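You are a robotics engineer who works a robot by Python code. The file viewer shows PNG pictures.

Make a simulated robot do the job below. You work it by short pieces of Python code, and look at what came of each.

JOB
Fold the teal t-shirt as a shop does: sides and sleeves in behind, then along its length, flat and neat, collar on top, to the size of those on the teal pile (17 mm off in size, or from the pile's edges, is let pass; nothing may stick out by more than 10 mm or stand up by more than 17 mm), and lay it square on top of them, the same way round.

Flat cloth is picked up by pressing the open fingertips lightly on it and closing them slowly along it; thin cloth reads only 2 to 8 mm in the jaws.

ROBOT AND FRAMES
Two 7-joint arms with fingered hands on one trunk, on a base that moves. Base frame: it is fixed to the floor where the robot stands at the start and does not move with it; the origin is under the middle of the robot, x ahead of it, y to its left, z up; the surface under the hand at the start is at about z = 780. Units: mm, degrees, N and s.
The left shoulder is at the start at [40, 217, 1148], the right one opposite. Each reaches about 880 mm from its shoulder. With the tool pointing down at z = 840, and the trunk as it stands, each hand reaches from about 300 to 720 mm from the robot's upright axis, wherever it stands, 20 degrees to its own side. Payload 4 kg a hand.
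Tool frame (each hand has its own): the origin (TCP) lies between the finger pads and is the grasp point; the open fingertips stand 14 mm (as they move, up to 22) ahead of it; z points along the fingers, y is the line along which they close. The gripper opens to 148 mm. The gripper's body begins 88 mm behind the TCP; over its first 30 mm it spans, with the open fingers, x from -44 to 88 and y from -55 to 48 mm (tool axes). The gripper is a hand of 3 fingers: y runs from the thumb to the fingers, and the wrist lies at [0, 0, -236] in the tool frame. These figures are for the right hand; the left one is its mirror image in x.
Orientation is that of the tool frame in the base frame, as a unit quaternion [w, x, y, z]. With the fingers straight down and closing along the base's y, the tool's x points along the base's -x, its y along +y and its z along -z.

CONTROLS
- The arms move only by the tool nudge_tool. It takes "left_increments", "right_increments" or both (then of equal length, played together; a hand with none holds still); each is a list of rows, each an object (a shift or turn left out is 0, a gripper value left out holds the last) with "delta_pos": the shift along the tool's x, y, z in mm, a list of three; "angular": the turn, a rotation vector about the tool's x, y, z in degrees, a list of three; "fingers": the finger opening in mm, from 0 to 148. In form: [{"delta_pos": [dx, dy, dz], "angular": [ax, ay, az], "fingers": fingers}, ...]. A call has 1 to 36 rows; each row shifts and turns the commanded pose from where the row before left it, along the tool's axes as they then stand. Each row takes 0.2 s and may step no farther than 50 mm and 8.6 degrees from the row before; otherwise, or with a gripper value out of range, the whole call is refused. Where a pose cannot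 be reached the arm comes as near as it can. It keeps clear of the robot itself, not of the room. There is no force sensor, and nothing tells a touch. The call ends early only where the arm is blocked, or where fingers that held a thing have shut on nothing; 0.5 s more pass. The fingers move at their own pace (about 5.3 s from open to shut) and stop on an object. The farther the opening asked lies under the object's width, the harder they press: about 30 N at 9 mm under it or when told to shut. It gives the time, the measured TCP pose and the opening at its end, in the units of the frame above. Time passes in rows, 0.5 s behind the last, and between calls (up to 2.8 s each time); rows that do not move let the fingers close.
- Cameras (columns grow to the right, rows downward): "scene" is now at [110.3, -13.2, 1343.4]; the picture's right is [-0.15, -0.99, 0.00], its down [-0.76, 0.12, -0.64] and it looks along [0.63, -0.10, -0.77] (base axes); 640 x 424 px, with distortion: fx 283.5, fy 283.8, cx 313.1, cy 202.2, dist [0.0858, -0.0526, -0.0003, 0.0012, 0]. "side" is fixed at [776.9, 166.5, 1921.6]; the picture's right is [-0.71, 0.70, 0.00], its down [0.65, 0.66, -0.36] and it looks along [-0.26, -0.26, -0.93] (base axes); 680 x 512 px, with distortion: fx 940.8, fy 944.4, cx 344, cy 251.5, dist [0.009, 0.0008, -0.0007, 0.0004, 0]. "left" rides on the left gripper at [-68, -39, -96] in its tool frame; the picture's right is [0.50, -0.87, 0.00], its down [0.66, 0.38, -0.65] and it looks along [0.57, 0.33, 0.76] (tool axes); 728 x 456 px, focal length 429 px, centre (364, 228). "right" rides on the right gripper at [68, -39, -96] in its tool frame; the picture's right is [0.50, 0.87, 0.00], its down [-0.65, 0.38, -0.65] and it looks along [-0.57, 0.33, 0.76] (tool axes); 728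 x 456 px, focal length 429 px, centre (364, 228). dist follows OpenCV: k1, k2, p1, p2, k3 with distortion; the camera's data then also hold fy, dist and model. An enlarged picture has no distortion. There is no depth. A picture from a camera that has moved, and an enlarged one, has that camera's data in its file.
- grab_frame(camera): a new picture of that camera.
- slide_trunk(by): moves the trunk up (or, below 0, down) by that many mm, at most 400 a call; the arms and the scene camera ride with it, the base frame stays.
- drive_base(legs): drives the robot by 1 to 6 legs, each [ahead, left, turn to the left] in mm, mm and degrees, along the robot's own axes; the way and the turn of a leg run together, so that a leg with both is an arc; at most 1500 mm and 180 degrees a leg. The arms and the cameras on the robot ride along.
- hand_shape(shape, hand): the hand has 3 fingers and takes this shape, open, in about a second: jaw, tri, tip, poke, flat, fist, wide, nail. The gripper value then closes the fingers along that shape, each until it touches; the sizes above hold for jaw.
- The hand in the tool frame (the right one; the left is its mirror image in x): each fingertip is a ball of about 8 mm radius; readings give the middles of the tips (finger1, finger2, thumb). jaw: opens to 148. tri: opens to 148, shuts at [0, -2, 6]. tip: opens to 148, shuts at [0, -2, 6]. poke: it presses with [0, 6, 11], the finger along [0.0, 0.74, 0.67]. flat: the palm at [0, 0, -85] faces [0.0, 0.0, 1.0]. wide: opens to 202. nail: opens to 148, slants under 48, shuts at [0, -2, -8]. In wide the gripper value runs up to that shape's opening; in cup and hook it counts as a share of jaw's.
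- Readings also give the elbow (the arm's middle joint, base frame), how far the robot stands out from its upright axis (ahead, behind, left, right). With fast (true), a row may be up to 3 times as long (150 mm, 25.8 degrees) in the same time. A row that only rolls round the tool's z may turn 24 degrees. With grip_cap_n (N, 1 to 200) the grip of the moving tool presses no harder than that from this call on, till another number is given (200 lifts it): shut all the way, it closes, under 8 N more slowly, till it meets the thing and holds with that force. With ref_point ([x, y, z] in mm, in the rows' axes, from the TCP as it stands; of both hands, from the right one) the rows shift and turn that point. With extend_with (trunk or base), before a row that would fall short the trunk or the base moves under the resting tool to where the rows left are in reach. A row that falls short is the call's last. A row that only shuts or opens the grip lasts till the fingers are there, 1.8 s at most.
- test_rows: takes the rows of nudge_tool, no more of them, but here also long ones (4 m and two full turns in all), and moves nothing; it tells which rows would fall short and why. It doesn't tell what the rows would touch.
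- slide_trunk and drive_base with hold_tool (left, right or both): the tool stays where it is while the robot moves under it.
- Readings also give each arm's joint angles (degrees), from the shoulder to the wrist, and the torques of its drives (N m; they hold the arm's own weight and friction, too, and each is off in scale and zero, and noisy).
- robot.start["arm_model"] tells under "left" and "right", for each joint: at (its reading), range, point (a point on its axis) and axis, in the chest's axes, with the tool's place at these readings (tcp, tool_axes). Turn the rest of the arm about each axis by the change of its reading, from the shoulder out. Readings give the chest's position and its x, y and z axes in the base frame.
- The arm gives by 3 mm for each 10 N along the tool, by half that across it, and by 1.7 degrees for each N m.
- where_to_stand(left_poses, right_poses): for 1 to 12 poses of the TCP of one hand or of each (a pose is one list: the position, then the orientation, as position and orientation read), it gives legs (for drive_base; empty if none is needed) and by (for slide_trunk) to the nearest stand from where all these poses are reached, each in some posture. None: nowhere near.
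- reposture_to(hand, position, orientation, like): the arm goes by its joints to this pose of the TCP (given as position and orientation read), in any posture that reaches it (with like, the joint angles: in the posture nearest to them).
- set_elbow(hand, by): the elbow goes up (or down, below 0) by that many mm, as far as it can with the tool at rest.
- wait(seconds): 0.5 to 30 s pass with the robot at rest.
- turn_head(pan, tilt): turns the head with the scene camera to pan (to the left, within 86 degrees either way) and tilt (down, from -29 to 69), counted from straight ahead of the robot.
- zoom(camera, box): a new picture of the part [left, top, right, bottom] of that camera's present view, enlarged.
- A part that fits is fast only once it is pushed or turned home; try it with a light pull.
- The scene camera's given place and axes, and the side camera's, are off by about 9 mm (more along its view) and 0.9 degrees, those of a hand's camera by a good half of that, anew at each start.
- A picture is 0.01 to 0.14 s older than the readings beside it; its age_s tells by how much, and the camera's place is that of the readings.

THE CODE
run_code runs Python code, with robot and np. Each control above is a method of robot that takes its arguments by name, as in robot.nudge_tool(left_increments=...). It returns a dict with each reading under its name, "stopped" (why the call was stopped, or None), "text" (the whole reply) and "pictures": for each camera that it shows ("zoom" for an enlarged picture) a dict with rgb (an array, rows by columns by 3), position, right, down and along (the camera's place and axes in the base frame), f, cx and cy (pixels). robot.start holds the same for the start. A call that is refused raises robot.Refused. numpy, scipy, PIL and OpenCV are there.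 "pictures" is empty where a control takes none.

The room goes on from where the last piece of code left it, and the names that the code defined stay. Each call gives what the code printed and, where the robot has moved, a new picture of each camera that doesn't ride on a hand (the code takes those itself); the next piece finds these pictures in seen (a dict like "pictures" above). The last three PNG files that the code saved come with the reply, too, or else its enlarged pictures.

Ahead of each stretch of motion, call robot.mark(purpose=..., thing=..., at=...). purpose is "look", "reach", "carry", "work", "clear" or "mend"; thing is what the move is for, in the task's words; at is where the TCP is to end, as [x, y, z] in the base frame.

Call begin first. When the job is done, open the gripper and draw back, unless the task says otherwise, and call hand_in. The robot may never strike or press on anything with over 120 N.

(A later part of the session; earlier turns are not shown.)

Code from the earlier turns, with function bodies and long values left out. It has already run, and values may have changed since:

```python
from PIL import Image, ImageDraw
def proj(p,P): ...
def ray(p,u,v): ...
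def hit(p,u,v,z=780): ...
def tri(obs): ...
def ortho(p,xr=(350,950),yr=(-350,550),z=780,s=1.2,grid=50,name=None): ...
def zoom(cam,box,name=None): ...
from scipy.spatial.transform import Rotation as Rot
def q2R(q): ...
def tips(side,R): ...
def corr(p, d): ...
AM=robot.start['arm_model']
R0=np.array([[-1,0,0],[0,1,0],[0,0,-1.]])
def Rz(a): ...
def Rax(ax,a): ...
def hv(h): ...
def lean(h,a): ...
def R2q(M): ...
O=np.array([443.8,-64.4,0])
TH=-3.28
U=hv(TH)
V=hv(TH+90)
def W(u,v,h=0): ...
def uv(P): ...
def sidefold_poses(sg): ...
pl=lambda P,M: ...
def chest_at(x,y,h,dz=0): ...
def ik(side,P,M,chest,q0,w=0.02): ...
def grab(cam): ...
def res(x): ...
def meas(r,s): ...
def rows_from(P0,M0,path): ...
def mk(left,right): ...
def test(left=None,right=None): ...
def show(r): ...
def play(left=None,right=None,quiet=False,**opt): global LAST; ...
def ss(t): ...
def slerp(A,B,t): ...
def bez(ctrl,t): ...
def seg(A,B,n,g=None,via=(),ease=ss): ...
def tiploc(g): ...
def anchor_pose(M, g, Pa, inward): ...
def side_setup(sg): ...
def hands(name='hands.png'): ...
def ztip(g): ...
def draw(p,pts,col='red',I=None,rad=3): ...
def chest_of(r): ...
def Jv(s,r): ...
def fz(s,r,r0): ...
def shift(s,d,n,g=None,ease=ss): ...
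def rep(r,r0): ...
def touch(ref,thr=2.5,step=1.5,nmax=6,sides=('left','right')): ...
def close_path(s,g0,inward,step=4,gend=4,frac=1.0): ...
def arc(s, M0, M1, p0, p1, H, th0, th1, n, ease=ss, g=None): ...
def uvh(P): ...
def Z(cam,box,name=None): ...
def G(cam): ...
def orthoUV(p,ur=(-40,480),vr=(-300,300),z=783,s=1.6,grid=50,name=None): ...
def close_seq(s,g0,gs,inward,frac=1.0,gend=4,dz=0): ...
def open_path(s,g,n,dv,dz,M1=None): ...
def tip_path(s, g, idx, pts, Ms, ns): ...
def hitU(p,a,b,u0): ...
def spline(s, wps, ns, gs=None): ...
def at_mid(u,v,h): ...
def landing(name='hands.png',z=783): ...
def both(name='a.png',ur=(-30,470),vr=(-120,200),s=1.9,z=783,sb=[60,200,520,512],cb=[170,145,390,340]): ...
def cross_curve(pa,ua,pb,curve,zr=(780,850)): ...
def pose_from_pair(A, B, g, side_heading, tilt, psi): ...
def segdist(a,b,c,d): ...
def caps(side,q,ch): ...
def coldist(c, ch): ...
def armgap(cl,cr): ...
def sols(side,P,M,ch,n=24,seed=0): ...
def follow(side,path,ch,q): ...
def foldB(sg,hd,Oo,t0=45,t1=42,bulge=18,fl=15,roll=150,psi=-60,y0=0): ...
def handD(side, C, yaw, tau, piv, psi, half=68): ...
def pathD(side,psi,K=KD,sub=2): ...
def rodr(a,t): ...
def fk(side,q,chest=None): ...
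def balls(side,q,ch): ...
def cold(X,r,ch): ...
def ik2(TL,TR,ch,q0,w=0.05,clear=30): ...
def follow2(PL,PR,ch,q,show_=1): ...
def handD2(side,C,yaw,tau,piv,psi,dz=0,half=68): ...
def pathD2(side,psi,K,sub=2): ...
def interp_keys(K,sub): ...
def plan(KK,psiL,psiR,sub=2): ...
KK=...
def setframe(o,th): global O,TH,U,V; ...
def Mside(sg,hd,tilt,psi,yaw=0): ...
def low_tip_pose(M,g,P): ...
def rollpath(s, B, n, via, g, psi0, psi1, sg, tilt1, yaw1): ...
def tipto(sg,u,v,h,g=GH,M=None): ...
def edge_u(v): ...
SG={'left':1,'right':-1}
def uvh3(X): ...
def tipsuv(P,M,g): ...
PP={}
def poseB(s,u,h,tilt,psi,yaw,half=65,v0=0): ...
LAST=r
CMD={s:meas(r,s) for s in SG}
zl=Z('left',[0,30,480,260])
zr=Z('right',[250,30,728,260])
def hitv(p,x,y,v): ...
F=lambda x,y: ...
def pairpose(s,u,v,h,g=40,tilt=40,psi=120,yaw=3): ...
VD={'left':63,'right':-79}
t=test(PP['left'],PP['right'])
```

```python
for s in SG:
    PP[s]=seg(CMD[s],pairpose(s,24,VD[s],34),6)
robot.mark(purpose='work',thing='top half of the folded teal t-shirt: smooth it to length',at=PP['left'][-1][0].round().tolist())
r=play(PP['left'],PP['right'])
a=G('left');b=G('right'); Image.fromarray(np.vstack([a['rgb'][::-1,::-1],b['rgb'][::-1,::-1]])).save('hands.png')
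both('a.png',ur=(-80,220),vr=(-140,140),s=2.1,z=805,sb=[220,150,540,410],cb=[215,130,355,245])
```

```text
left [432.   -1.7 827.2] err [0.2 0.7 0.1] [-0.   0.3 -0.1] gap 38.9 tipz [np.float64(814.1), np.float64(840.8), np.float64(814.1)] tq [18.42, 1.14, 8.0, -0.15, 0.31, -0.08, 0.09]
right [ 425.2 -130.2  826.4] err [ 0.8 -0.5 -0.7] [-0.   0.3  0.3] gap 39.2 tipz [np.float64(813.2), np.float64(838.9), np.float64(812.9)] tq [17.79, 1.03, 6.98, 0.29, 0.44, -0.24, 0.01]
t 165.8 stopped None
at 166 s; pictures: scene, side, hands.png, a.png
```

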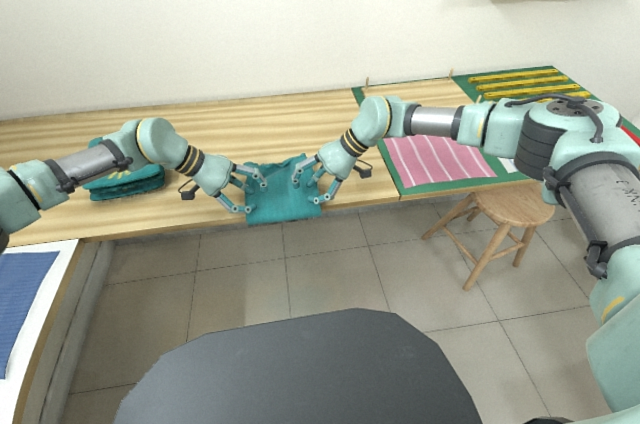

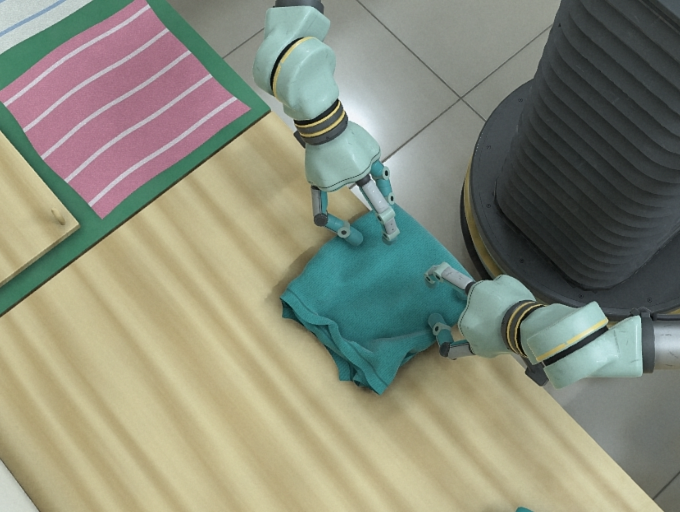

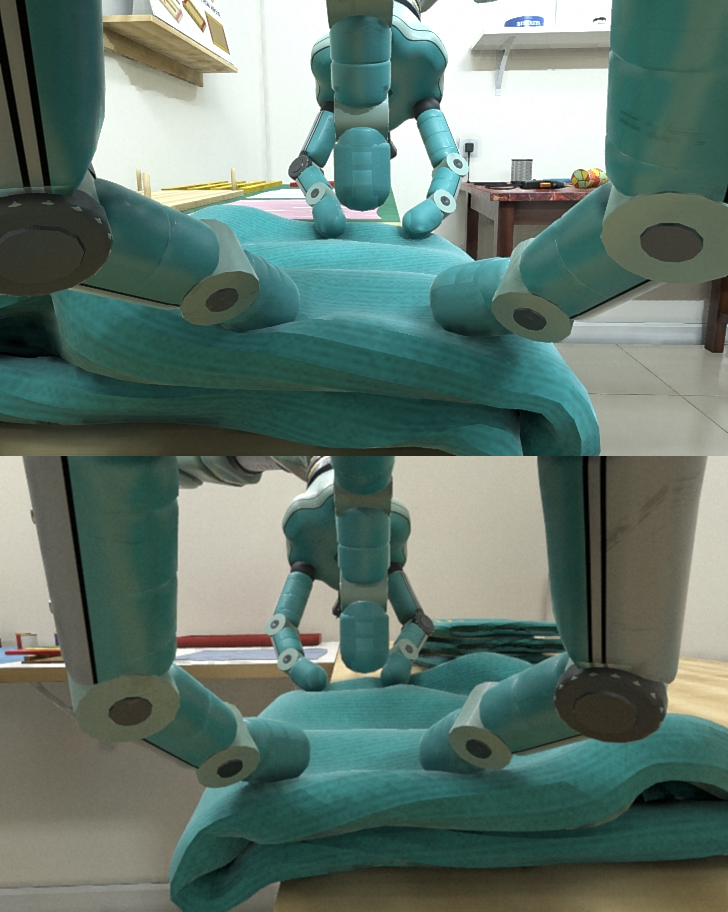

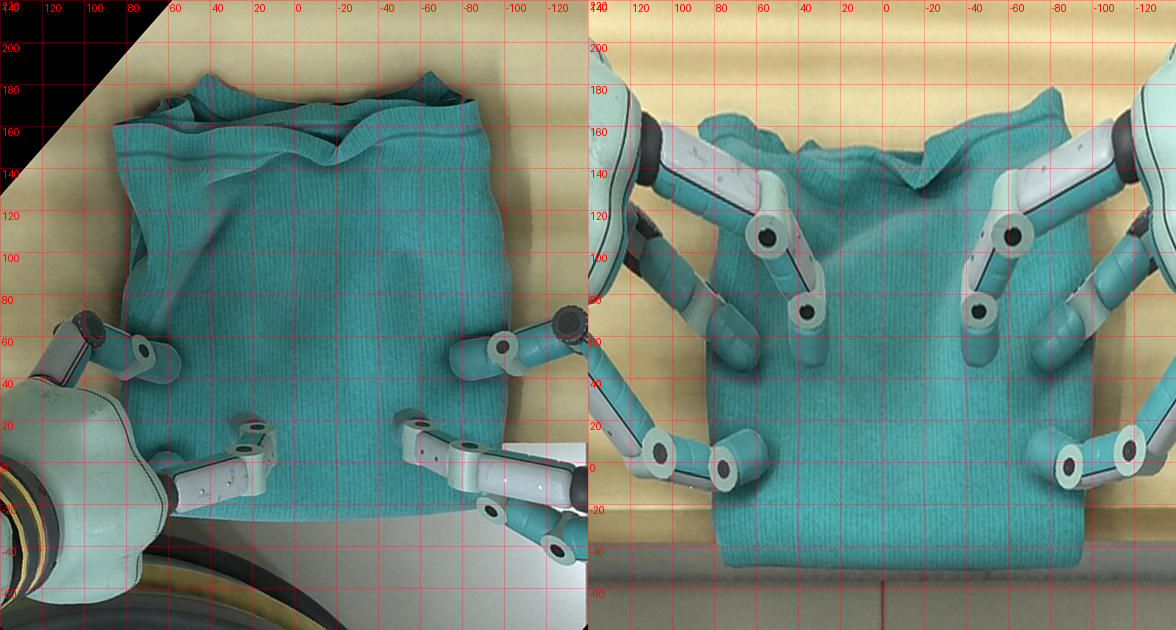

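```python
PL,PR,CH=plan(KK,-90,150)
q=np.r_[[45,9,-94,93,-13,-85,120],[52,6,-104,90,11,-116,-95]].astype(float)
qs=follow2(PL,PR,CH,q,1)
print(LAST['left_joint angles'],LAST['right_joint angles'],LAST['robot x, y, heading'],LAST['trunk travel left (down, up)'])
```

```text
0 [  46.   55. -101.  107.  -41.  -61.  142.] [  52.    6. -104.   90.   11. -116.  -95.] e 1.3 col 14 arm 98 (8, 4)
1 [ 44.  34. -96. 107. -23. -75. 125.] [  61.    9.  -86.   99.   51. -113. -109.] e 7.6 col 33 arm -14 (7, 7)
2 [ 48.   8. -99.  93.  -9. -88. 124.] [  68.    6.  -72.   82.   89. -112. -125.] e 0.8 col 21 arm 47 (7, 7)
3 [ 53.  11. -95. 105.   7. -90. 115.] [  72.    5.  -71.   75.  100. -115. -124.] e 0.0 col 34 arm 41 (7, 7)
4 [ 59.  12. -90. 112.  25. -94. 109.] [  76.    4.  -70.   68.  111. -118. -124.] e 0.0 col 44 arm 36 (7, 7)
5 [ 66.  15. -86. 119.  44. -94. 104.] [  80.    4.  -71.   64.  119. -120. -118.] e 0.0 col 58 arm 32 (7, 7)
6 [ 75.  17. -83. 121.  63. -93.  98.] [  84.    5.  -71.   62.  127. -120. -112.] e 0.0 col 84 arm 30 (7, 7)
7 [ 80.  21. -80. 122.  78. -87.  83.] [  87.    6.  -73.   60.  133. -119. -102.] e 0.0 col 97 arm 32 (7, 7)
8 [ 85.  23. -77. 120.  95. -86.  67.] [  90.    9.  -75.   62.  138. -116.  -91.] e 0.0 col 91 arm 34 (7, 7)
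9 [ 88.  24. -75. 115. 114. -92.  43.] [  91.   15.  -76.   68.  137. -109.  -75.] e 0.1 col 101 arm 37 (7, 7)
10 [  91.   24.  -75.  111.  129. -102.   25.] [  92.   22.  -78.   79.  133. -100.  -57.] e 0.1 col 124 arm 40 (7, 7)
11 [  97.   21.  -78.  105.  139. -116.    8.] [ 94.  29. -80.  90. 125. -91. -35.] e 0.1 col 151 arm 41 (7, 7)
12 [  98.   20.  -78.  108.  137. -127.   -8.] [ 97.  33. -83. 102. 115. -85.  -6.] e 0.1 col 154 arm 43 (7, 7)
13 [  93.   23.  -72.  111.  129. -135.  -26.] [101.  33. -87. 108. 107. -87.  21.] e 0.1 col 146 arm 44 (7, 7)
14 [  81.   25.  -58.  114.  114. -136.  -54.] [106.  28. -93. 111. 104. -92.  49.] e 0.1 col 128 arm 45 (7, 7)
15 [  75.   24.  -49.   96.   95. -122.  -89.] [102.  19. -92.  92.  97. -90.  44.] e 0.1 col 115 arm 45 (7, 7)
16 [  78.   19.  -48.   69.   82.  -99. -124.] [ 98.   8. -91.  67.  90. -84.  33.] e 0.1 col 109 arm 45 (7, 7)
17 [  72.   25.  -51.   83.   78.  -94. -119.] [ 95.  12. -93.  79.  81. -85.  44.] e 0.0 col 110 arm 45 (7, 7)
18 [  65.   30.  -53.   93.   72.  -90. -115.] [ 91.  13. -95.  89.  73. -88.  55.] e 0.0 col 115 arm 45 (7, 7)
19 [  54.   37.  -54.  109.   60.  -83. -109.] [ 83.  15. -97. 103.  62. -98.  71.] e 0.1 col 99 arm 47 (7, 7)
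20 [  42.   43.  -56.  120.   43.  -75. -105.] [  74.   14. -101.  112.   53. -111.   83.] e 0.1 col 73 arm 49 (7, 7)
[75.6, 31.1, -90.1, 74.6, -83.5, 61.8, 46.5] [81.0, 31.5, -100.5, 74.0, -71.9, 56.5, 42.6] [-155.3, -25.2, -3.2] [-319.0, 187.0]
at 166 s; pictures: none, as the robot has not moved
```

```python
def handN(side,C,yaw,tau,piv,psi,half=62,dz=0):
    sg=SG[side]
    return np.array(C,float)+hv(yaw+90)*sg*half+np.array([0,0,dz]), lean(yaw,tau)@lean(yaw+sg*90,piv)@Rz(yaw+psi)@R0
def planN(K,psiL,psiR,sub=2,half=62):
    ks=interp_keys(K,sub)
    return [handN('left',k[:3],k[3],k[4],k[6],psiL,half) for k in ks],[handN('right',k[:3],k[3],k[5],k[7],psiR,half) for k in ks],[chest_at(*k[8:12]) for k in ks]
B1=(-155.3,-25.2,-3.2,0); B2=(125,90,48,0)
KN=[(396,-64,790,-3.3,80,80,-18,-18,*B1),(420,-62,880,-3.3,62,62,-18,-18,*B1),(450,-55,980,-3.3,42,42,-16,-16,*B1),(440,-45,1055,15,30,30,-14,-14,*B1),
    (400,-30,1060,55,5,15,-12,-12,*B1),(380,-40,1060,95,-25,0,-10,-10,*B1),(400,-80,1060,130,-42,-15,-8,-8,*B1),
    (765,340,1015,187,-48,-22,-8,-8,*B2),(680,330,975,187,-52,-24,-8,-8,*B2),(610,322,920,187,-58,-26,-8,-8,*B2),(562,316,860,187,-62,-28,-8,-8,*B2)]
qn=np.r_[LAST['left_joint angles'],LAST['right_joint angles']]
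lo=np.array(AM['left']['range'])[:,0]; hi=np.array(AM['left']['range'])[:,1]
from scipy.optimize import least_squares
def armpath(side,Ps,CH,q):
    out=[];em=0
    for T,ch in zip(Ps,CH):
        q0=np.clip(q,lo+3.1,hi-3.1)
        def f(x):
            P,M,_=fk(side,x,ch); return np.r_[P-T[0],200*Rot.from_matrix(M@T[1].T).as_rotvec(),.05*(x-q0),.02*(x[2]+80)]
        s=least_squares(f,q0,bounds=(lo+3,hi-3),max_nfev=30); q=s.x; out.append(q); em=max(em,np.linalg.norm(s.fun[:6]))
    return np.array(out),em
for psi in(-150,-90,-30,30,90,150):
    PL,PR,CH=planN(KN,psi,psi)
    for s,Ps,q in(('left',PL,qn[:7]),('right',PR,qn[7:])):
        best=None
        for q7 in(-140,-50,50,140):
            Q,e=armpath(s,Ps[:1],CH[:1],np.r_[q[:6],q7])
            if e<1 and Q[0,5]>0: best=Q[0]
        if best is None: print(psi,s,'no start'); continue
        Q,e=armpath(s,Ps,CH,best); print(psi,s,'e %.0f'%e,Q[0].round(0),Q[-1].round(0),'min',Q.min(0)[4:].round(0),'max',Q.max(0)[4:].round(0))
```

```text
-150 left no start
-150 right e 70 [  56.   32. -110.  107.  116.   81.  -28.] [  87.   18. -101.  104.  114. -129.   57.] min [  98. -140.  -40.] max [161.  81. 135.]
-90 left no start
-90 right no start
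-30 left e 60 [  -3.  -15.   -2.  106. -161.   36. -169.] [ 105.  -20. -124.  106. -161.   74.  156.] min [-161.   36. -169.] max [-112.  104.  156.]
-30 right no start
30 left e 92 [  -3.  -15.   -2.  106. -161.   36. -109.] [  83.   -7. -100.  101. -161.   82.  169.] min [-161.   36. -119.] max [-112.  104.  169.]
30 right no start
90 left e 120 [  -3.  -15.   -2.  106. -161.   36.  -49.] [ -11.  -20.  -30.  105. -161.   35.  121.] min [-161.   35.  -59.] max [-112.  121.  169.]
90 right e 58 [  -3.  -11.   -2.  107. -161.   35.  -45.] [  88.   18. -102.  104. -157.  127.  -95.] min [-161.   35. -137.] max [-91. 136.  82.]
150 left e 164 [  -3.  -15.   -2.  106. -161.   36.   11.] [  56.   -6.  -97.  110.   30. -107.  169.] min [-161. -107.    1.] max [ 66. 150. 169.]
150 right e 58 [  -3.  -11.   -2.  107. -161.   35. -105.] [ 109.    7. -132.  104. -120.   86. -128.] min [-161.   35. -169.] max [-90. 127.  22.]
at 166 s; pictures: none, as the robot has not moved
```

```python
for psi in(-150,-90,-30,30,90,150):
    PL,PR,CH=planN(KN,psi,psi)
    for s,Ps,q in(('left',PL,qn[:7]),('right',PR,qn[7:])):
        for q7 in(-140,-50,50,140):
            Q,e=armpath(s,Ps[:1],CH[:1],np.r_[55,30,-90,90,10,-50,q7])
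            if e<1 and Q[0,5]<0: break
        else: print(psi,s,'no start'); continue
        Q,e=armpath(s,Ps,CH,Q[0]); print(psi,s,'e %.0f'%e,Q[0].round(0),Q[-1].round(0),'min',Q.min(0)[4:].round(0),'max',Q.max(0)[4:].round(0))
```

```text
-150 left e 151 [ -2.  -7.  -9. 106.  25. -31. -73.] [ 15. -14. -61. 110.   3. -89. 169.] min [   3. -161.  -73.] max [127. -12. 169.]
-150 right e 128 [  51.   34. -103.  107.  -20.  -77. -168.] [ 116.   -1. -144.  110. -116.   69. -169.] min [-132.  -79. -169.] max [  53.   96. -154.]
-90 left e 151 [ -1.  -2. -15. 106.  14. -30.   2.] [ 52.  -5. -93. 110. 139. 106.  36.] min [  14. -161.    2.] max [161. 108. 169.]
-90 right e 13 [ -1.   0. -14. 107.  16. -30.   2.] [  79.   19.  -91.  104.  118. -144.    3.] min [  16. -161.  -44.] max [131. -30.  88.]
-30 left e 38 [  52.   31. -103.  106.  -19.  -78. -168.] [  65.   -7. -105.  110.   35. -108.    1.] min [ -19. -108. -169.] max [142. -12.   1.]
-30 right e 13 [ -2.  -5.  -9. 107.  26. -31. -72.] [  80.   19.  -91.  104.  118. -144.  -57.] min [  26. -161. -104.] max [131. -31.  28.]
30 left e 38 [  38.   32.  -84.  106.  -25.  -66. -124.] [  65.   -7. -105.  110.   35. -108.   61.] min [ -25. -108. -142.] max [132. -66.  61.]
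30 right e 11 [  1.   6. -21. 107.   3. -29. -99.] [  80.   19.  -92.  104.  118. -143. -117.] min [   3. -156. -164.] max [130. -29. -36.]
90 left e 38 [ 20.  27. -58. 106. -27. -49. -90.] [  65.   -7. -105.  110.   35. -108.  121.] min [ -27. -118.  -97.] max [132. -49. 121.]
90 right e 112 [ 19.  28. -56. 107. -27. -48. -91.] [  73.   18.  -83.  104.  127. -161. -167.] min [ -27. -161. -169.] max [143. -48. -86.]
150 left e 38 [  1.   4. -22. 106.   2. -29. -99.] [  56.   -6.  -97.  110.   30. -107.  169.] min [   2. -150.  -99.] max [136. -29. 169.]
150 right e 246 [  38.   34.  -84.  107.  -25.  -65. -123.] [  88.    8. -114.  124.  132. -161. -169.] min [ -25. -161. -169.] max [ 152.  -65. -123.]
at 166 s; pictures: none, as the robot has not moved
```

```python
PL,PR,CH=planN(KN,30,-90)
q=np.r_[[50,32,-100,106,-20,-75,-110],[50,32,-100,106,-20,-75,120]].astype(float)
qs=follow2(PL,PR,CH,q,1)
```

```text
0 [  49.   32.  -99.  106.  -20.  -76. -112.] [ 47.  34. -96. 107. -22. -73. 127.] e 0.0 col 47 arm 50 (7, 7)
1 [  57.   34.  -96.  115.    1.  -76. -120.] [ 55.  36. -94. 116.   0. -74. 118.] e 0.1 col 68 arm 50 (7, 7)
2 [  67.   35.  -93.  119.   24.  -78. -126.] [ 65.  37. -92. 120.  24. -77. 113.] e 0.1 col 93 arm 50 (7, 7)
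3 [  79.   35.  -91.  118.   49.  -78. -131.] [ 77.  35. -89. 118.  50. -79. 108.] e 0.1 col 133 arm 48 (7, 7)
4 [  89.   34.  -88.  110.   74.  -79. -140.] [ 88.  33. -87. 110.  74. -81. 101.] e 0.1 col 151 arm 46 (7, 7)
5 [  98.   30.  -90.  110.   88.  -89. -126.] [ 91.  32. -82. 102.  92. -80.  82.] e 0.1 col 158 arm 43 (6, 8)
6 [ 106.   27.  -92.  106.  103.  -96. -115.] [ 95.  28. -79.  90. 110. -86.  67.] e 0.1 col 160 arm 39 (6, 8)
7 [113.  23. -98. 103. 120. -99. -94.] [ 95.  20. -75.  72. 127. -99.  43.] e 0.1 col 146 arm 39 (6, 8)
8 [ 117.   23. -101.  102.  131.  -96.  -76.] [  97.    9.  -75.   52.  141. -118.   26.] e 0.1 col 132 arm 40 (7, 7)
9 [116.  25. -99. 103. 133. -87. -59.] [ 101.   -9.  -74.   18.  146. -138.    5.] e 0.6 col 121 arm 39 (7, 7)
10 [113.  29. -97. 112. 120. -73. -35.] [ 103.  -17.  -76.   11.  143. -144.  -11.] e 9.8 col 120 arm 30 (6, 2)
11 [111.  26. -97. 116. 102. -68.  -7.] [ 107.  -15. -102.   24.  156. -134.  -28.] e 14.0 col 128 arm 15 (5, 2)
12 [109.  19. -96. 117.  85. -75.  26.] [ 111.  -11. -110.   41.  149. -122.  -43.] e 11.4 col 144 arm 2 (4, 2)
13 [103.   0. -97.  97.  78. -76.  30.] [ 122.   -5. -144.   56.  158.  -91.  -68.] e 7.8 col 133 arm -0 (4, 2)
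14 [ 91. -20. -90.  67.  66. -68.  18.] [ 121.   13. -144.   65.  139.  -83.  -78.] e 38.1 col 76 arm 21 (7, 7)
15 [ 89. -20. -90.  74.  64. -79.  28.] [ 123.   13. -143.   78.  133.  -80.  -67.] e 13.0 col 68 arm 28 (7, 7)
16 [ 87. -18. -92.  84.  62. -89.  39.] [ 123.   13. -141.   87.  128.  -78.  -56.] e 0.0 col 60 arm 35 (7, 7)
17 [ 82. -15. -95.  95.  55. -95.  48.] [ 121.   11. -139.   94.  122.  -78.  -46.] e 0.0 col 44 arm 36 (7, 7)
18 [  77.  -12.  -99.  103.   50. -101.   56.] [ 119.    9. -138.  100.  118.  -79.  -35.] e 2.2 col 12 arm 35 (7, 7)
19 [  78.  -11. -107.  107.   45. -101.   65.] [ 115.    7. -136.  102.  114.  -80.  -27.] e 4.8 col -14 arm 33 (7, 7)
20 [  76.  -10. -113.  110.   39. -102.   71.] [ 111.    5. -135.  104.  110.  -82.  -19.] e 8.2 col -35 arm 23 (2, 4)
at 166 s; pictures: none, as the robot has not moved
```

```python
VC=-8.5; HALF=65
def hR(u,v,h,tau,piv=6,yaw=0): return (W(u,v,h),lean(TH+yaw,tau)@lean(TH+yaw+90,piv)@Rz(TH+yaw+150)@R0)
def hL(u,v,h,tau,piv=6,yaw=0): return (W(u,v,h),lean(TH+yaw,tau)@lean(TH+yaw-90,piv)@Rz(TH+yaw-90)@R0)
def both_h(u,v,h,yaw,tL,tR,pL,pR,dz=0):
    d=HALF*np.array([-np.sin(np.radians(yaw)),np.cos(np.radians(yaw))])
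    return hL(u-d[0],v-d[1],h-dz,tL,pL,yaw),hR(u+d[0],v+d[1],h+dz,tR,pR,yaw)
def dense(K,sub=2):
    out=[K[0]]
    for a,b in zip(K[:-1],K[1:]):
        for i in range(1,sub+1): out.append(tuple((x[0]+(y[0]-x[0])*i/sub,slerp(x[1],y[1],i/sub)) for x,y in zip(a,b)))
    return out
WL=hL(-70,250,0,78,15)
R2=hR(-2,VC+HALF-3,50,15)
LIFT=[(-8,VC,90,-8,64,0,6,6,8),(-28,VC,155,-22,48,-10,6,6,0),(-55,VC,210,-47,36,-18,3,3,0),(-70,VC+10,240,-87,20,-24,-2,-2,0),(-60,VC+25,260,-132,-8,-28,-6,-6,0),(-25,VC+45,272,-170,-30,-30,-8,-8,0)]
def seqD():
    K=[(WL,hR(-62,VC+HALF,20,80)),(WL,hR(-14,VC+HALF,14,80)),(WL,R2),(hL(-65,60,-5,80,12),R2),(hL(-60,VC-HALF,14,80,8),R2),(hL(-14,VC-HALF,14,80),R2)]
    return K+[both_h(*k) for k in LIFT]
def runD(b,show_=0,sub=2):
    D=dense(seqD(),sub); q=np.r_[[46,55,-101,107,-41,-61,142],[52,6,-104,90,11,-116,-95]].astype(float); res=[]
    ch=chest_at(*b)
    q,_=ik2(*D[0],ch,q)
    for i,(a,c) in enumerate(D):
        q,inf=ik2(a,c,ch,q); res.append((inf['e'],inf['col'],inf['arm'],q[3],q[10]))
        if show_: print(i,q[:7].round(0),q[7:].round(0),'e %.1f col %.0f arm %.0f'%(inf['e'],inf['col'],inf['arm']),tuple(int(k) for k in inf['pair']))
    res=np.array(res); print(b,'emax %.1f at %d, col %.0f at %d, arm %.0f at %d, q4min %.0f %.0f'%(res[:,0].max(),res[:,0].argmax(),res[:,1].min(),res[:,1].argmin(),res[:,2].min(),res[:,2].argmin(),res[:,3].min(),res[:,4].min()))
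import time; t0=time.time()
runD((-190,-70,5,0),1); print(time.time()-t0)
```

```text
0 [ 50.  54. -99. 103. -47. -47. 143.] [  50.    8. -102.   96.   10. -119.  -97.] e 1.1 col 20 arm 98 (8, 6)
1 [ 49.  55. -98. 103. -47. -46. 142.] [  52.    8. -103.   93.   10. -115.  -97.] e 0.7 col 22 arm 103 (8, 6)
2 [ 48.  55. -97. 103. -47. -46. 141.] [  55.    7. -104.   89.    9. -110.  -97.] e 0.6 col 22 arm 106 (8, 4)
3 [ 48.  55. -95. 103. -47. -45. 141.] [  64.   11.  -89.   96.   49. -104. -114.] e 0.1 col 48 arm 127 (7, 7)
4 [ 47.  55. -94. 103. -48. -45. 140.] [  70.    8.  -74.   76.   89. -105. -136.] e 0.1 col 55 arm 148 (7, 7)
5 [ 44.  43. -93. 107. -33. -58. 127.] [  71.    8.  -75.   76.   89. -105. -136.] e 0.1 col 55 arm 74 (7, 7)
6 [ 41.  30. -91. 105. -25. -69. 119.] [  71.    8.  -75.   76.   89. -104. -136.] e 0.0 col 33 arm 32 (7, 7)
7 [ 42.  19. -93. 102. -18. -80. 119.] [  71.    8.  -75.   76.   89. -104. -136.] e 0.7 col 24 arm 30 (7, 7)
8 [ 47.   8. -99.  96.  -9. -92. 124.] [  71.    8.  -76.   76.   89. -104. -136.] e 1.9 col 15 arm 60 (7, 7)
9 [  51.    6. -102.   92.   -5.  -92.  129.] [  71.    8.  -76.   76.   89. -103. -136.] e 1.2 col 15 arm 49 (7, 7)
10 [  54.    4. -104.   87.   -3.  -91.  132.] [  72.    8.  -76.   76.   89. -103. -136.] e 1.5 col 11 arm 41 (7, 7)
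11 [  61.    7. -102.   98.   12.  -90.  124.] [  75.    6.  -75.   68.  100. -107. -135.] e 0.0 col 30 arm 36 (7, 7)
12 [ 68.  10. -99. 104.  26. -87. 117.] [  79.    3.  -73.   58.  111. -112. -135.] e 0.0 col 50 arm 30 (7, 7)
13 [ 76.  13. -96. 111.  42. -83. 108.] [  82.    3.  -73.   54.  119. -115. -129.] e 0.4 col 77 arm 27 (7, 7)
14 [ 84.  16. -93. 113.  60. -78.  97.] [  86.    3.  -74.   50.  127. -118. -122.] e 0.6 col 86 arm 25 (7, 7)
15 [ 89.  20. -91. 114.  75. -72.  79.] [  89.    5.  -75.   51.  134. -118. -110.] e 0.7 col 99 arm 25 (7, 7)
16 [ 93.  21. -88. 113.  94. -73.  60.] [  91.    8.  -77.   53.  139. -116.  -98.] e 0.2 col 113 arm 29 (7, 7)
17 [ 94.  23. -84. 108. 114. -81.  34.] [  93.   15.  -79.   62.  139. -108.  -81.] e 0.6 col 128 arm 25 (7, 7)
18 [ 97.  22. -82. 102. 130. -94.  15.] [ 94.  21. -81.  71. 136. -99. -64.] e 0.1 col 144 arm 34 (7, 7)
19 [ 101.   19.  -84.   98.  135. -108.   -3.] [ 96.  28. -83.  85. 127. -89. -40.] e 0.3 col 157 arm 28 (7, 7)
20 [ 102.   18.  -84.   99.  134. -120.  -19.] [100.  32. -86.  95. 117. -83. -13.] e 0.1 col 160 arm 37 (7, 7)
21 [  97.   21.  -77.  103.  122. -123.  -39.] [103.  31. -90. 101. 108. -83.  14.] e 0.1 col 151 arm 32 (7, 7)
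22 [  89.   25.  -68.  105.  107. -120.  -66.] [108.  28. -95. 104. 105. -88.  41.] e 0.1 col 142 arm 39 (7, 7)
(-190, -70, 5, 0) emax 1.9 at 8, col 11 at 10, arm 25 at 15, q4min 87 50
1.7282898426055908
at 166 s; pictures: none, as the robot has not moved
```

```python
for dz in(0,-70,-140):
    for b in[(-155,-25,-3.2),(-155,-70,-3.2),(-160,-110,0),(-160,-110,8),(-150,-170,8),(-150,-170,16),(-130,-240,20)]:
        runD((*b,dz))
```

```text
(-155, -25, -3.2, 0) emax 5.0 at 0, col -15 at 0, arm 25 at 15, q4min 92 59
(-155, -70, -3.2, 0) emax 6.5 at 0, col -16 at 0, arm 25 at 15, q4min 99 51
(-160, -110, 0, 0) emax 6.2 at 0, col -16 at 0, arm 25 at 15, q4min 101 45
(-160, -110, 8, 0) emax 4.1 at 8, col -9 at 8, arm 25 at 15, q4min 95 61
(-150, -170, 8, 0) emax 5.4 at 0, col -28 at 0, arm 25 at 15, q4min 98 50
(-150, -170, 16, 0) emax 4.0 at 8, col -6 at 8, arm 25 at 15, q4min 93 64
(-130, -240, 20, 0) emax 18.4 at 0, col -1 at 8, arm 25 at 15, q4min 89 59
(-155, -25, -3.2, -70) emax 4.4 at 7, col -16 at 0, arm 25 at 15, q4min 103 55
(-155, -70, -3.2, -70) emax 4.5 at 8, col -18 at 0, arm 25 at 15, q4min 108 47
(-160, -110, 0, -70) emax 4.2 at 8, col -11 at 8, arm 25 at 15, q4min 106 42
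(-160, -110, 8, -70) emax 4.1 at 8, col -9 at 8, arm 25 at 15, q4min 99 58
(-150, -170, 8, -70) emax 4.2 at 8, col -10 at 8, arm 25 at 15, q4min 104 47
(-150, -170, 16, -70) emax 3.9 at 8, col -6 at 8, arm 25 at 15, q4min 96 61
(-130, -240, 20, -70) emax 8.5 at 0, col -1 at 8, arm 25 at 15, q4min 97 56
(-155, -25, -3.2, -140) emax 4.3 at 6, col -16 at 0, arm 25 at 15, q4min 95 44
(-155, -70, -3.2, -140) emax 4.5 at 0, col -18 at 0, arm 25 at 15, q4min 99 35
(-160, -110, 0, -140) emax 4.1 at 8, col -11 at 8, arm 25 at 15, q4min 98 28
(-160, -110, 8, -140) emax 4.0 at 8, col -9 at 8, arm 25 at 15, q4min 91 49
(-150, -170, 8, -140) emax 4.1 at 8, col -11 at 8, arm 25 at 15, q4min 95 37
(-150, -170, 16, -140) emax 3.9 at 8, col -6 at 8, arm 25 at 15, q4min 88 55
(-130, -240, 20, -140) emax 5.8 at 1, col -24 at 0, arm 25 at 15, q4min 89 49
at 166 s; pictures: none, as the robot has not moved
```

```python
LIFT=[(-15,VC,90,-8,64,4,6,6,8),(-42,VC,155,-22,48,-6,6,6,0),(-80,VC,210,-47,36,-16,3,3,0),(-105,VC+10,240,-87,20,-24,-2,-2,0),(-100,VC+25,260,-132,-8,-28,-6,-6,0),(-70,VC+45,272,-170,-30,-30,-8,-8,0)]
for dz in(0,-60):
    for b in[(-205,-22,-3.2),(-220,-22,-3.2),(-210,-40,3),(-225,-40,3),(-210,-60,8),(-225,-70,8),(-240,-70,8),(-220,-120,14)]:
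        runD((*b,dz))
```

```text
(-205, -22, -3.2, 0) emax 1.5 at 10, col 12 at 10, arm 24 at 15, q4min 84 48
(-220, -22, -3.2, 0) emax 1.2 at 9, col 15 at 9, arm 24 at 15, q4min 81 39
(-210, -40, 3, 0) emax 2.0 at 9, col 5 at 9, arm 24 at 15, q4min 81 55
(-225, -40, 3, 0) emax 2.1 at 9, col 4 at 9, arm 24 at 15, q4min 77 47
(-210, -60, 8, 0) emax 2.4 at 9, col -0 at 9, arm 24 at 15, q4min 79 60
(-225, -70, 8, 0) emax 2.1 at 9, col 3 at 9, arm 24 at 15, q4min 78 52
(-240, -70, 8, 0) emax 1.8 at 8, col 7 at 8, arm 24 at 15, q4min 74 44
(-220, -120, 14, 0) emax 1.5 at 9, col 10 at 9, arm 24 at 15, q4min 80 54
(-205, -22, -3.2, -60) emax 0.8 at 15, col 24 at 8, arm 24 at 15, q4min 93 44
(-220, -22, -3.2, -60) emax 0.8 at 15, col 25 at 8, arm 24 at 15, q4min 91 34
(-210, -40, 3, -60) emax 0.8 at 15, col 25 at 8, arm 24 at 15, q4min 90 52
(-225, -40, 3, -60) emax 0.8 at 15, col 26 at 8, arm 24 at 15, q4min 87 44
(-210, -60, 8, -60) emax 0.8 at 15, col 26 at 8, arm 24 at 15, q4min 89 58
(-225, -70, 8, -60) emax 0.8 at 15, col 26 at 8, arm 24 at 15, q4min 87 49
(-240, -70, 8, -60) emax 0.8 at 15, col 27 at 8, arm 24 at 15, q4min 84 40
(-220, -120, 14, -60) emax 0.8 at 15, col 26 at 8, arm 24 at 15, q4min 90 52
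at 166 s; pictures: none, as the robot has not moved
```

```python
for s in SG:
    sg=SG[s]
    PP[s]=spline(s,[pairpose(s,22,VD[s]+sg*3,62),(W(-5,-8+sg*190,190),Mside(sg,TH,55,110,25))],[3,6],[40,80])
t=test(PP['left'],PP['right'])
if 'every row' in t['text']:
    robot.mark(purpose='clear',thing='folded teal t-shirt',at=PP['left'][-1][0].round().tolist())
    r=play(PP['left'],PP['right'])
    print(r['left_joint angles'],r['right_joint angles'],r['stands out'])
    both('a.png',ur=(-80,220),vr=(-140,140),s=2.1,z=805,sb=[220,150,540,410],cb=[215,130,355,245])
    pS=Z('scene',[70,115,190,210],'p1.png')
```

```text
left_increments 9 max step 39.8 3.8
right_increments 9 max step 39.8 3.8
every row is in reach
left fingertips at the last pose, as now bent (base frame): [[389.0, 123.0, 952.0], [414.0, 105.0, 988.0], [435.0, 136.0, 958.0]]
right fingertips at the last pose, as now bent (base frame): [[368.0, -249.0, 951.0], [394.0, -234.0, 988.0], [412.0, -267.0, 958.0]]
left [410.8 125.9 969.5] err [ 1.1  0.6 -0.5] [-0.   0.3 -0.1] gap 79.2 tipz [np.float64(940.6), np.float64(1003.9), np.float64(953.2)] tq [12.87, 2.46, 8.6, -0.59, 0.22, -0.49, 0.11]
right [ 389.1 -254.8  969.5] err [ 1.3 -0.7 -0.5] [-0.2  0.3  0.1] gap 79.5 tipz [np.float64(941.4), np.float64(1004.0), np.float64(951.9)] tq [12.81, 1.04, 8.19, 0.33, 0.44, -0.32, 0.0]
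t 168.2 stopped None
[77.8, 60.5, -80.4, 102.0, -78.7, 48.6, 59.5] [86.2, 61.6, -92.2, 100.8, -69.4, 44.5, 54.1] [610.0, 280.0, 590.0, 590.0]
at 168 s; pictures: scene, side, a.png, p1.png
```

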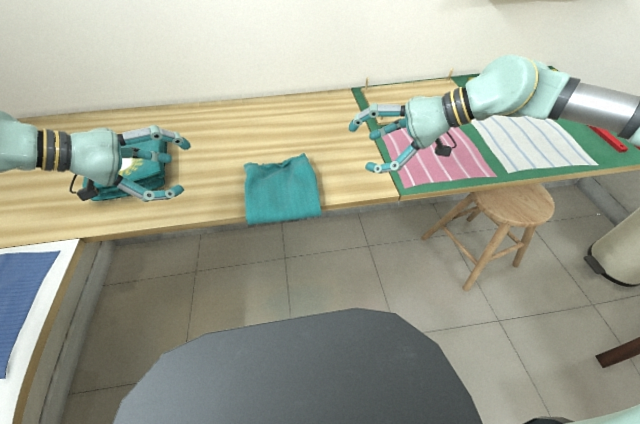

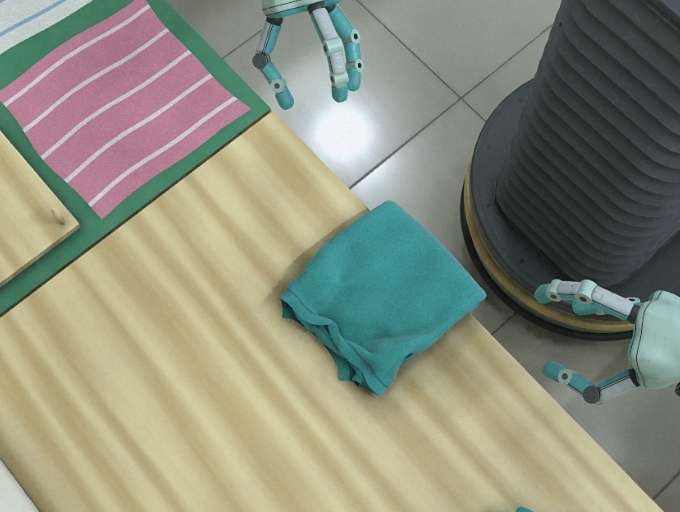

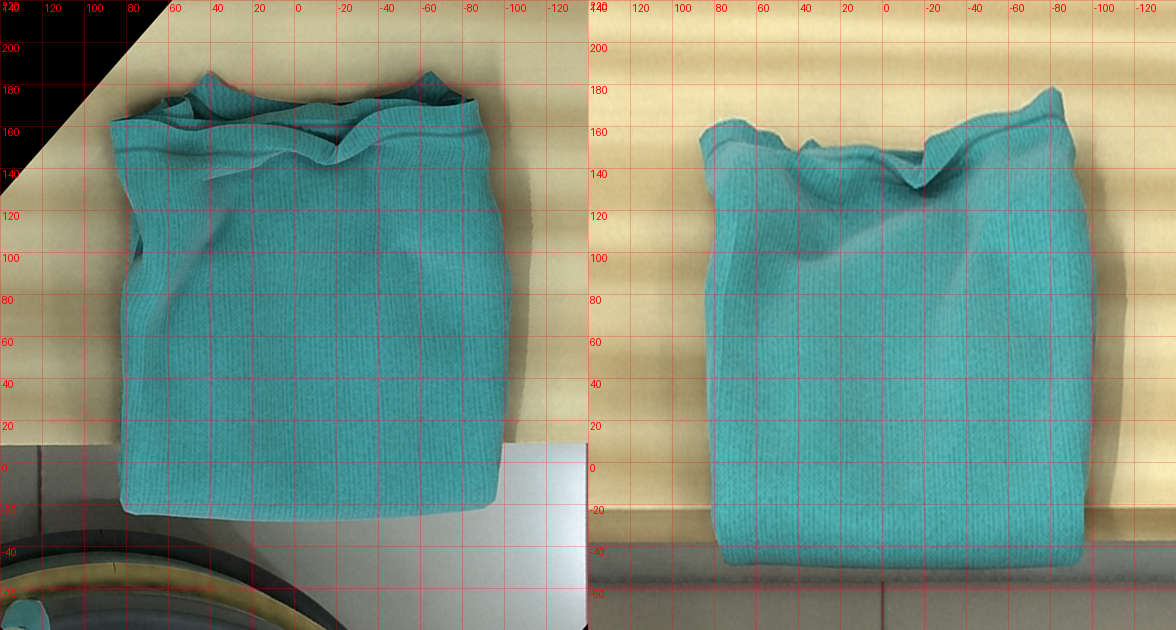

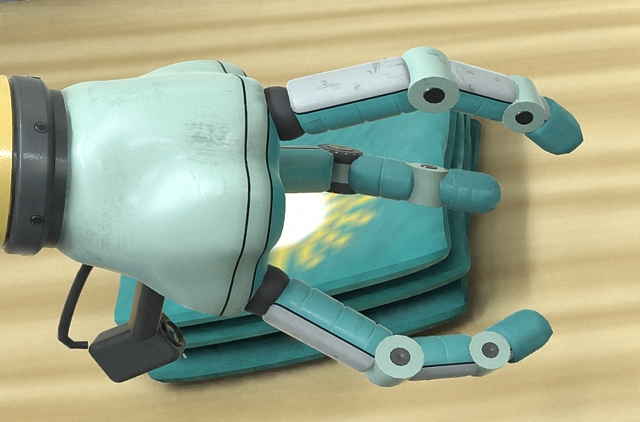

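```python
def emul(T,b,r=None):
    r=LAST if r is None else r; x,y,h=r['robot x, y, heading']; R=Rz(h-b[2]); dz0=r['chest position'][2]-1147.3
    return (R@(T[0]-np.array([b[0],b[1],b[3]]))+np.array([x,y,dz0]),R@T[1])
def testK(K,b,gs=None,verbose=True):
    bs=b if isinstance(b,list) else [b]*len(K)
    L=[(*emul(k[0],bb),None if gs is None else gs[i][0]) for i,(k,bb) in enumerate(zip(K,bs))]; R=[(*emul(k[1],bb),None if gs is None else gs[i][1]) for i,(k,bb) in enumerate(zip(K,bs))]
    try: r=robot.test_rows(**mk(L,R)); print(r['text']); return r
    except robot.Refused as e: print('refused',e)
BP=(-212,-38,2,-60)
runD(BP)
K=seqD()
K0=[(hL(-70,250,110,95,15),hR(-90,-100,110,95,-10))]
r=testK(K0+K,BP); print({k:v for k,v in r.items() if k not in('text','pictures')})
```

```text
(-212, -38, 2, -60) emax 0.8 at 15, col 25 at 8, arm 24 at 15, q4min 90 49
right hand would fall short: row 1, 2, 3, 4 (row 1: joint 3, 5 at its end (1 is at the shoulder); short by 34.0 mm and 64.0 degrees; another posture of the arm reaches the last pose; with extend_with the robot looks for a place from which the rows are in reach)
left fingertips at the last pose, as now bent (base frame): [[377.0, 53.0, 1090.0], [373.0, -30.0, 1100.0], [437.0, 12.0, 1131.0]]
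right fingertips at the last pose, as now bent (base frame): [[374.0, -77.0, 1100.0], [440.0, -116.0, 1130.0], [382.0, -159.0, 1090.0]]
{'stopped': None, 'right hand would fall short': 'row 1, 2, 3, 4 (row 1: joint 3, 5 at its end (1 is at the shoulder); short by 34.0 mm and 64.0 degrees; another posture of the arm reaches the last pose; with extend_with the robot looks for a place from which the rows are in reach)', 'left fingertips at the last pose, as now bent (base frame)': [[377.0, 53.0, 1090.0], [373.0, -30.0, 1100.0], [437.0, 12.0, 1131.0]], 'right fingertips at the last pose, as now bent (base frame)': [[374.0, -77.0, 1100.0], [440.0, -116.0, 1130.0], [382.0, -159.0, 1090.0]]}
at 168 s; pictures: scene, side
```

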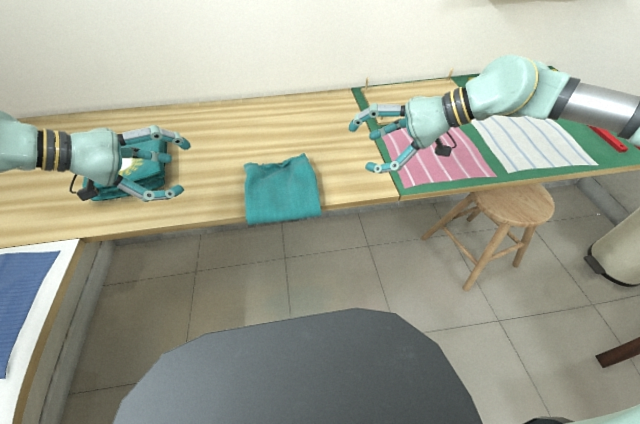

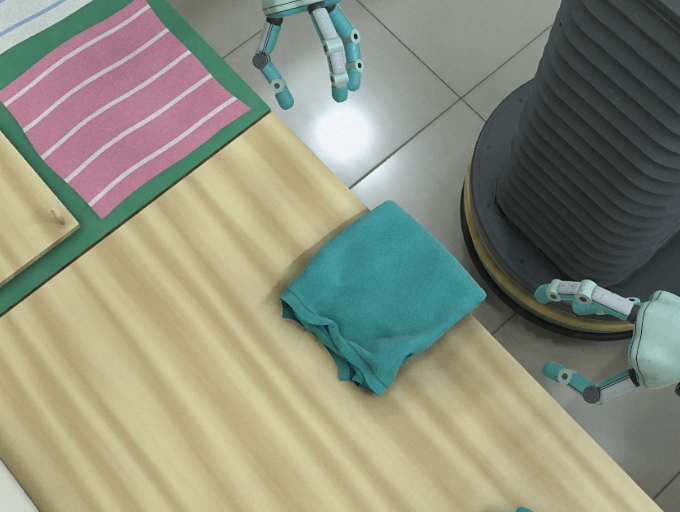

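```python
def leg_to(x,y,h,r=None):
    r=LAST if r is None else r; x0,y0,h0=r['robot x, y, heading']; d=np.array([x-x0,y-y0,0.]); dh=h-h0
    a=np.radians(dh); k=1 if abs(a)<1e-6 else (a/2)/np.sin(a/2)
    e=Rz(-(h0+dh/2))@d*k
    return [round(float(e[0]),1),round(float(e[1]),1),round(float(dh),1)]
lg=leg_to(*BP[:3]); print(lg)
robot.mark(purpose='reach',thing='fold of the teal t-shirt, to turn it over',at=W(-14,VC+HALF,14).round().tolist())
r=robot.drive_base(legs=[lg]); print(r['robot x, y, heading'],r['stopped'])
r=robot.slide_trunk(by=-60); LAST=r; CMD={s:meas(r,s) for s in SG}
print(r['robot x, y, heading'],r['stopped'],r['chest position'],[uvh3(CMD[s][0]) for s in SG],r['left_joint angles'],r['right_joint angles'])
```

```text
[-56.6, -13.4, 5.2]
[-210.7, -44.8, 2.1] None
[-210.8, -44.8, 2.1] None [-207.9, -39.4, 1090.0] [array([-79.3, 217.1, 130.6]), array([ -43.9, -162.8,  131. ])] [77.6, 60.5, -80.2, 102.0, -78.8, 48.7, 59.5] [85.9, 61.6, -91.8, 100.8, -69.7, 44.7, 54.1]
at 172 s; pictures: scene, side
```

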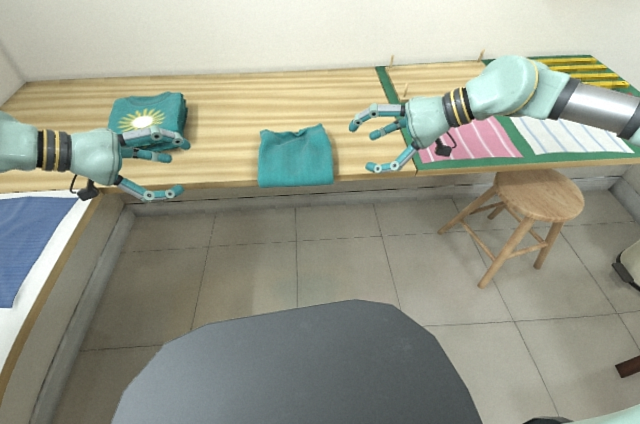

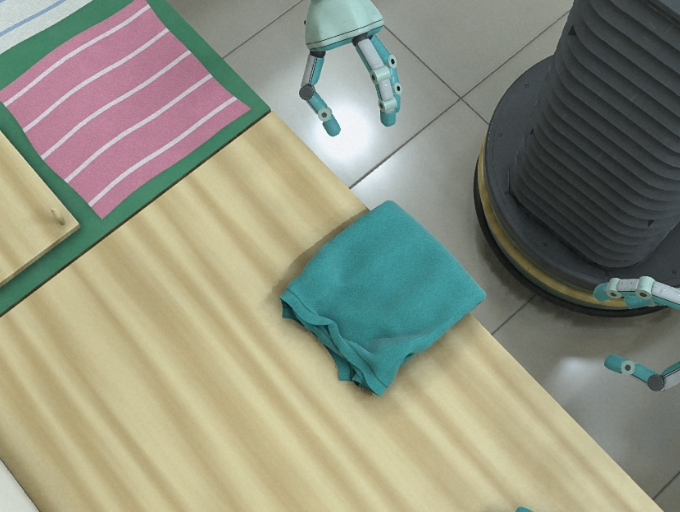

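```python
ch=chest_of(LAST); qn=np.r_[LAST['left_joint angles'],LAST['right_joint angles']]
TL=hL(-95,245,45,80,15); TR=hR(-95,VC+HALF-10,55,80)
qt,inf=ik2(TL,TR,ch,np.r_[[50,54,-99,103,-47,-47,143],[52,12,-102,96,10,-115,-97]].astype(float)); print(qt.round(0),inf)
for s,a,b in(('left',qn[:7],qt[:7]),('right',qn[7:],qt[7:])):
    for t in np.linspace(0,1,9):
        P,M,X,rad=balls(s,a+(b-a)*t,ch); print(s,uvh3(P),'z',(M[:,2]).round(2),'cam',uvh3(X[-1]),'col %.0f'%cold(X,rad,ch).min())
```

```text
[  58.   61.  -98.  122.  -26.  -55.  127.   53.   12.  -94.  114.   17. -127. -106.] {'e': np.float64(1.89600386794497), 'col': np.float64(9.465677232366374), 'arm': np.float64(98.9223711950743), 'pair': (np.int64(8), np.int64(6))}
left [-83.7 216.9 134.8] z [ 0.37 -0.73 -0.57] cam [-140.7  346.4  122.3] col 204
left [-80.2 196.1 131. ] z [ 0.42 -0.78 -0.47] cam [-150.9  315.4  100. ] col 202
left [-77.1 182.2 127.9] z [ 0.49 -0.79 -0.36] cam [-162.8  285.7   81.8] col 200
left [-74.2 175.8 123.6] z [ 0.56 -0.78 -0.27] cam [-175.   258.7   67.6] col 198
left [-72.  177.3 116.5] z [ 0.65 -0.74 -0.2 ] cam [-186.8  235.6   56.5] col 197
left [-71.5 186.  105.1] z [ 0.73 -0.66 -0.15] cam [-197.6  217.3   47.6] col 194
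left [-74.2 201.2  89. ] z [ 0.82 -0.56 -0.13] cam [-207.3  204.5   39.4] col 173
left [-81.6 221.4  68.5] z [ 0.88 -0.45 -0.14] cam [-216.5  197.4   31. ] col 153
left [-95. 245.  45.] z [ 0.93 -0.31 -0.17] cam [-226.1  195.7   21.4] col 132
right [ -48.  -163.2  134.7] z [ 0.32  0.75 -0.58] cam [ -80.1 -301.   122.6] col 212
right [-29.7 -88.1 150.1] z [ 0.4   0.84 -0.37] cam [ -32.8 -226.4  117.9] col 195
right [-15.4 -31.6 163.5] z [ 0.51  0.85 -0.17] cam [  -4.6 -168.3  126.6] col 176
right [ -3.9   5.8 166.9] z [ 0.63  0.78 -0.03] cam [   2.9 -133.   137.5] col 155
right [  2.3  27.1 155.7] z [0.76 0.65 0.04] cam [ -10.8 -113.9  144.6] col 133
right [ -1.7  37.3 131.1] z [0.87 0.5  0.02] cam [-43.6 -97.2 149.4] col 110
right [-19.7  41.2  99.7] z [ 0.94  0.33 -0.04] cam [-88.2 -69.9 155.8] col 86
right [-51.6  43.   71.3] z [ 0.98  0.17 -0.12] cam [-136.   -25.1  163.1] col 51
right [-93.1  46.7  55. ] z [ 0.98  0.05 -0.17] cam [-182.7   35.2  164.7] col 9
at 172 s; pictures: none, as the robot has not moved
```

```python
TL=hL(-85,245,30,80,15); TR=hR(-68,VC+HALF,30,80)
qt,inf=ik2(TL,TR,ch,qt); print(qt.round(0),inf)
def jpath(n):
    out=[]
    for i in range(1,n+1):
        t=i/n; t=.5*t+.5*ss(t); pr=[]
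        for s,a,b,T in(('left',qn[:7],qt[:7],TL),('right',qn[7:],qt[7:],TR)):
            P,M,_=fk(s,a+(b-a)*t,ch); P0,M0,_=fk(s,a,ch); P1,M1,_=fk(s,b,ch)
            P=P+(1-t)*(CMD[s][0]-P0)+t*(T[0]-P1); M=slerp(CMD[s][1]@M0.T,T[1]@M1.T,t)@M
            pr.append((P,M))
        out.append(tuple(pr))
    return out
def testW(K,gs=None):
    L=[(*k[0],None if gs is None else gs[i][0]) for i,k in enumerate(K)]; R=[(*k[1],None if gs is None else gs[i][1]) for i,k in enumerate(K)]
    return test(L,R)
J=jpath(22); print([uvh3(k[1][0]) for k in J[12:]])
r=testW(J+seqD()[1:])
```

```text
[  56.   59.  -97.  118.  -28.  -54.  128.   55.   11.  -97.  106.   14. -119. -105.] {'e': np.float64(0.018331084790082885), 'col': np.float64(35.276174787473195), 'arm': np.float64(89.5035746685931), 'pair': (np.int64(8), np.int64(6))}
[array([ 18.6,  37.4, 114.6]), array([ 14.3,  41.3, 101.1]), array([ 7.4, 44.2, 87.3]), array([-1.7, 46.4, 74. ]), array([-12.6,  48.2,  62. ]), array([-24.4,  49.9,  51.8]), array([-36.6,  51.5,  43.6]), array([-48.3,  53.2,  37.3]), array([-58.9,  54.9,  32.9]), array([-68. ,  56.5,  30. ])]
left_increments 33 max step 190.1 52.4
right_increments 33 max step 59.1 65.0
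every row is in reach
left fingertips at the last pose, as now bent (base frame): [[310.0, 87.0, 1029.0], [314.0, 5.0, 1039.0], [374.0, 52.0, 1070.0]]
right fingertips at the last pose, as now bent (base frame): [[320.0, -41.0, 1039.0], [388.0, -74.0, 1070.0], [335.0, -122.0, 1029.0]]
at 172 s; pictures: scene, side
```

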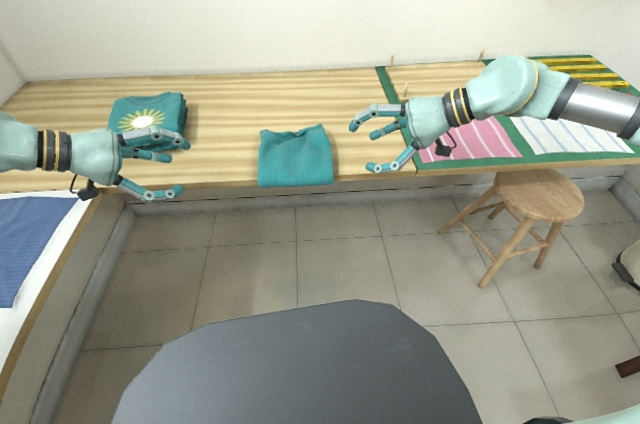

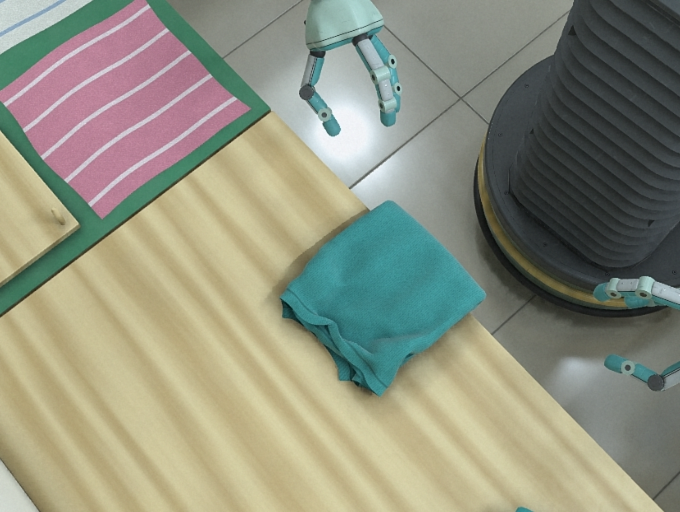

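```python
J=jpath(20); J2=[]
for i,(a,b) in enumerate(J):
    t=(i+1)/20; w=np.interp(t,[0,.35,.55,.7,.85,1],[0,0,.6,1,.65,0])
    J2.append((a,(b[0]+w*(-50*U+np.array([0,0,22])),b[1])))
for k in J2[9:]:
    T=np.array(tipsuv(*k[1],80)); print(uvh3(k[1][0]),T[T[:,2].argmin()])
t=testW(J2); t2=testW(J2+seqD()[1:])
```

```text
[ -3.1  25.  147.2] [ 15.4  13.6 104.1]
[ -9.8  32.7 139. ] [11.8 14.9 99.6]
[-18.7  38.3 128.1] [ 4.3 13.5 93.6]
[-30.8  42.3 116. ] [-8.1 10.6 87.5]
[-46.   45.2 103.9] [-58.6  83.1  76.8]
[-51.2  47.4  87.2] [-60.2  80.6  53.4]
[-57.9  49.2  72.5] [-64.5  76.2  33. ]
[-65.4  51.   60.1] [-70.3  71.   16.4]
[-67.7  52.9  48. ] [-71.5  65.7   1.5]
[-68.8  54.7  38. ] [-72.1  60.9  -9.7]
[-68.   56.5  30. ] [-71.   57.1 -18.2]
left_increments 20 max step 12.4 6.6
right_increments 20 max step 24.9 11.1
every row is in reach
left fingertips at the last pose, as now bent (base frame): [[331.0, 151.0, 834.0], [357.0, 230.0, 830.0], [331.0, 191.0, 761.0]]
right fingertips at the last pose, as now bent (base frame): [[352.0, -37.0, 830.0], [337.0, 5.0, 761.0], [348.0, 46.0, 832.0]]
left_increments 31 max step 190.1 52.4
right_increments 31 max step 59.1 65.0
every row is in reach
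left fingertips at the last pose, as now bent (base frame): [[310.0, 87.0, 1030.0], [314.0, 5.0, 1040.0], [374.0, 53.0, 1071.0]]
right fingertips at the last pose, as now bent (base frame): [[319.0, -41.0, 1039.0], [388.0, -74.0, 1069.0], [334.0, -122.0, 1029.0]]
at 172 s; pictures: scene, side
```

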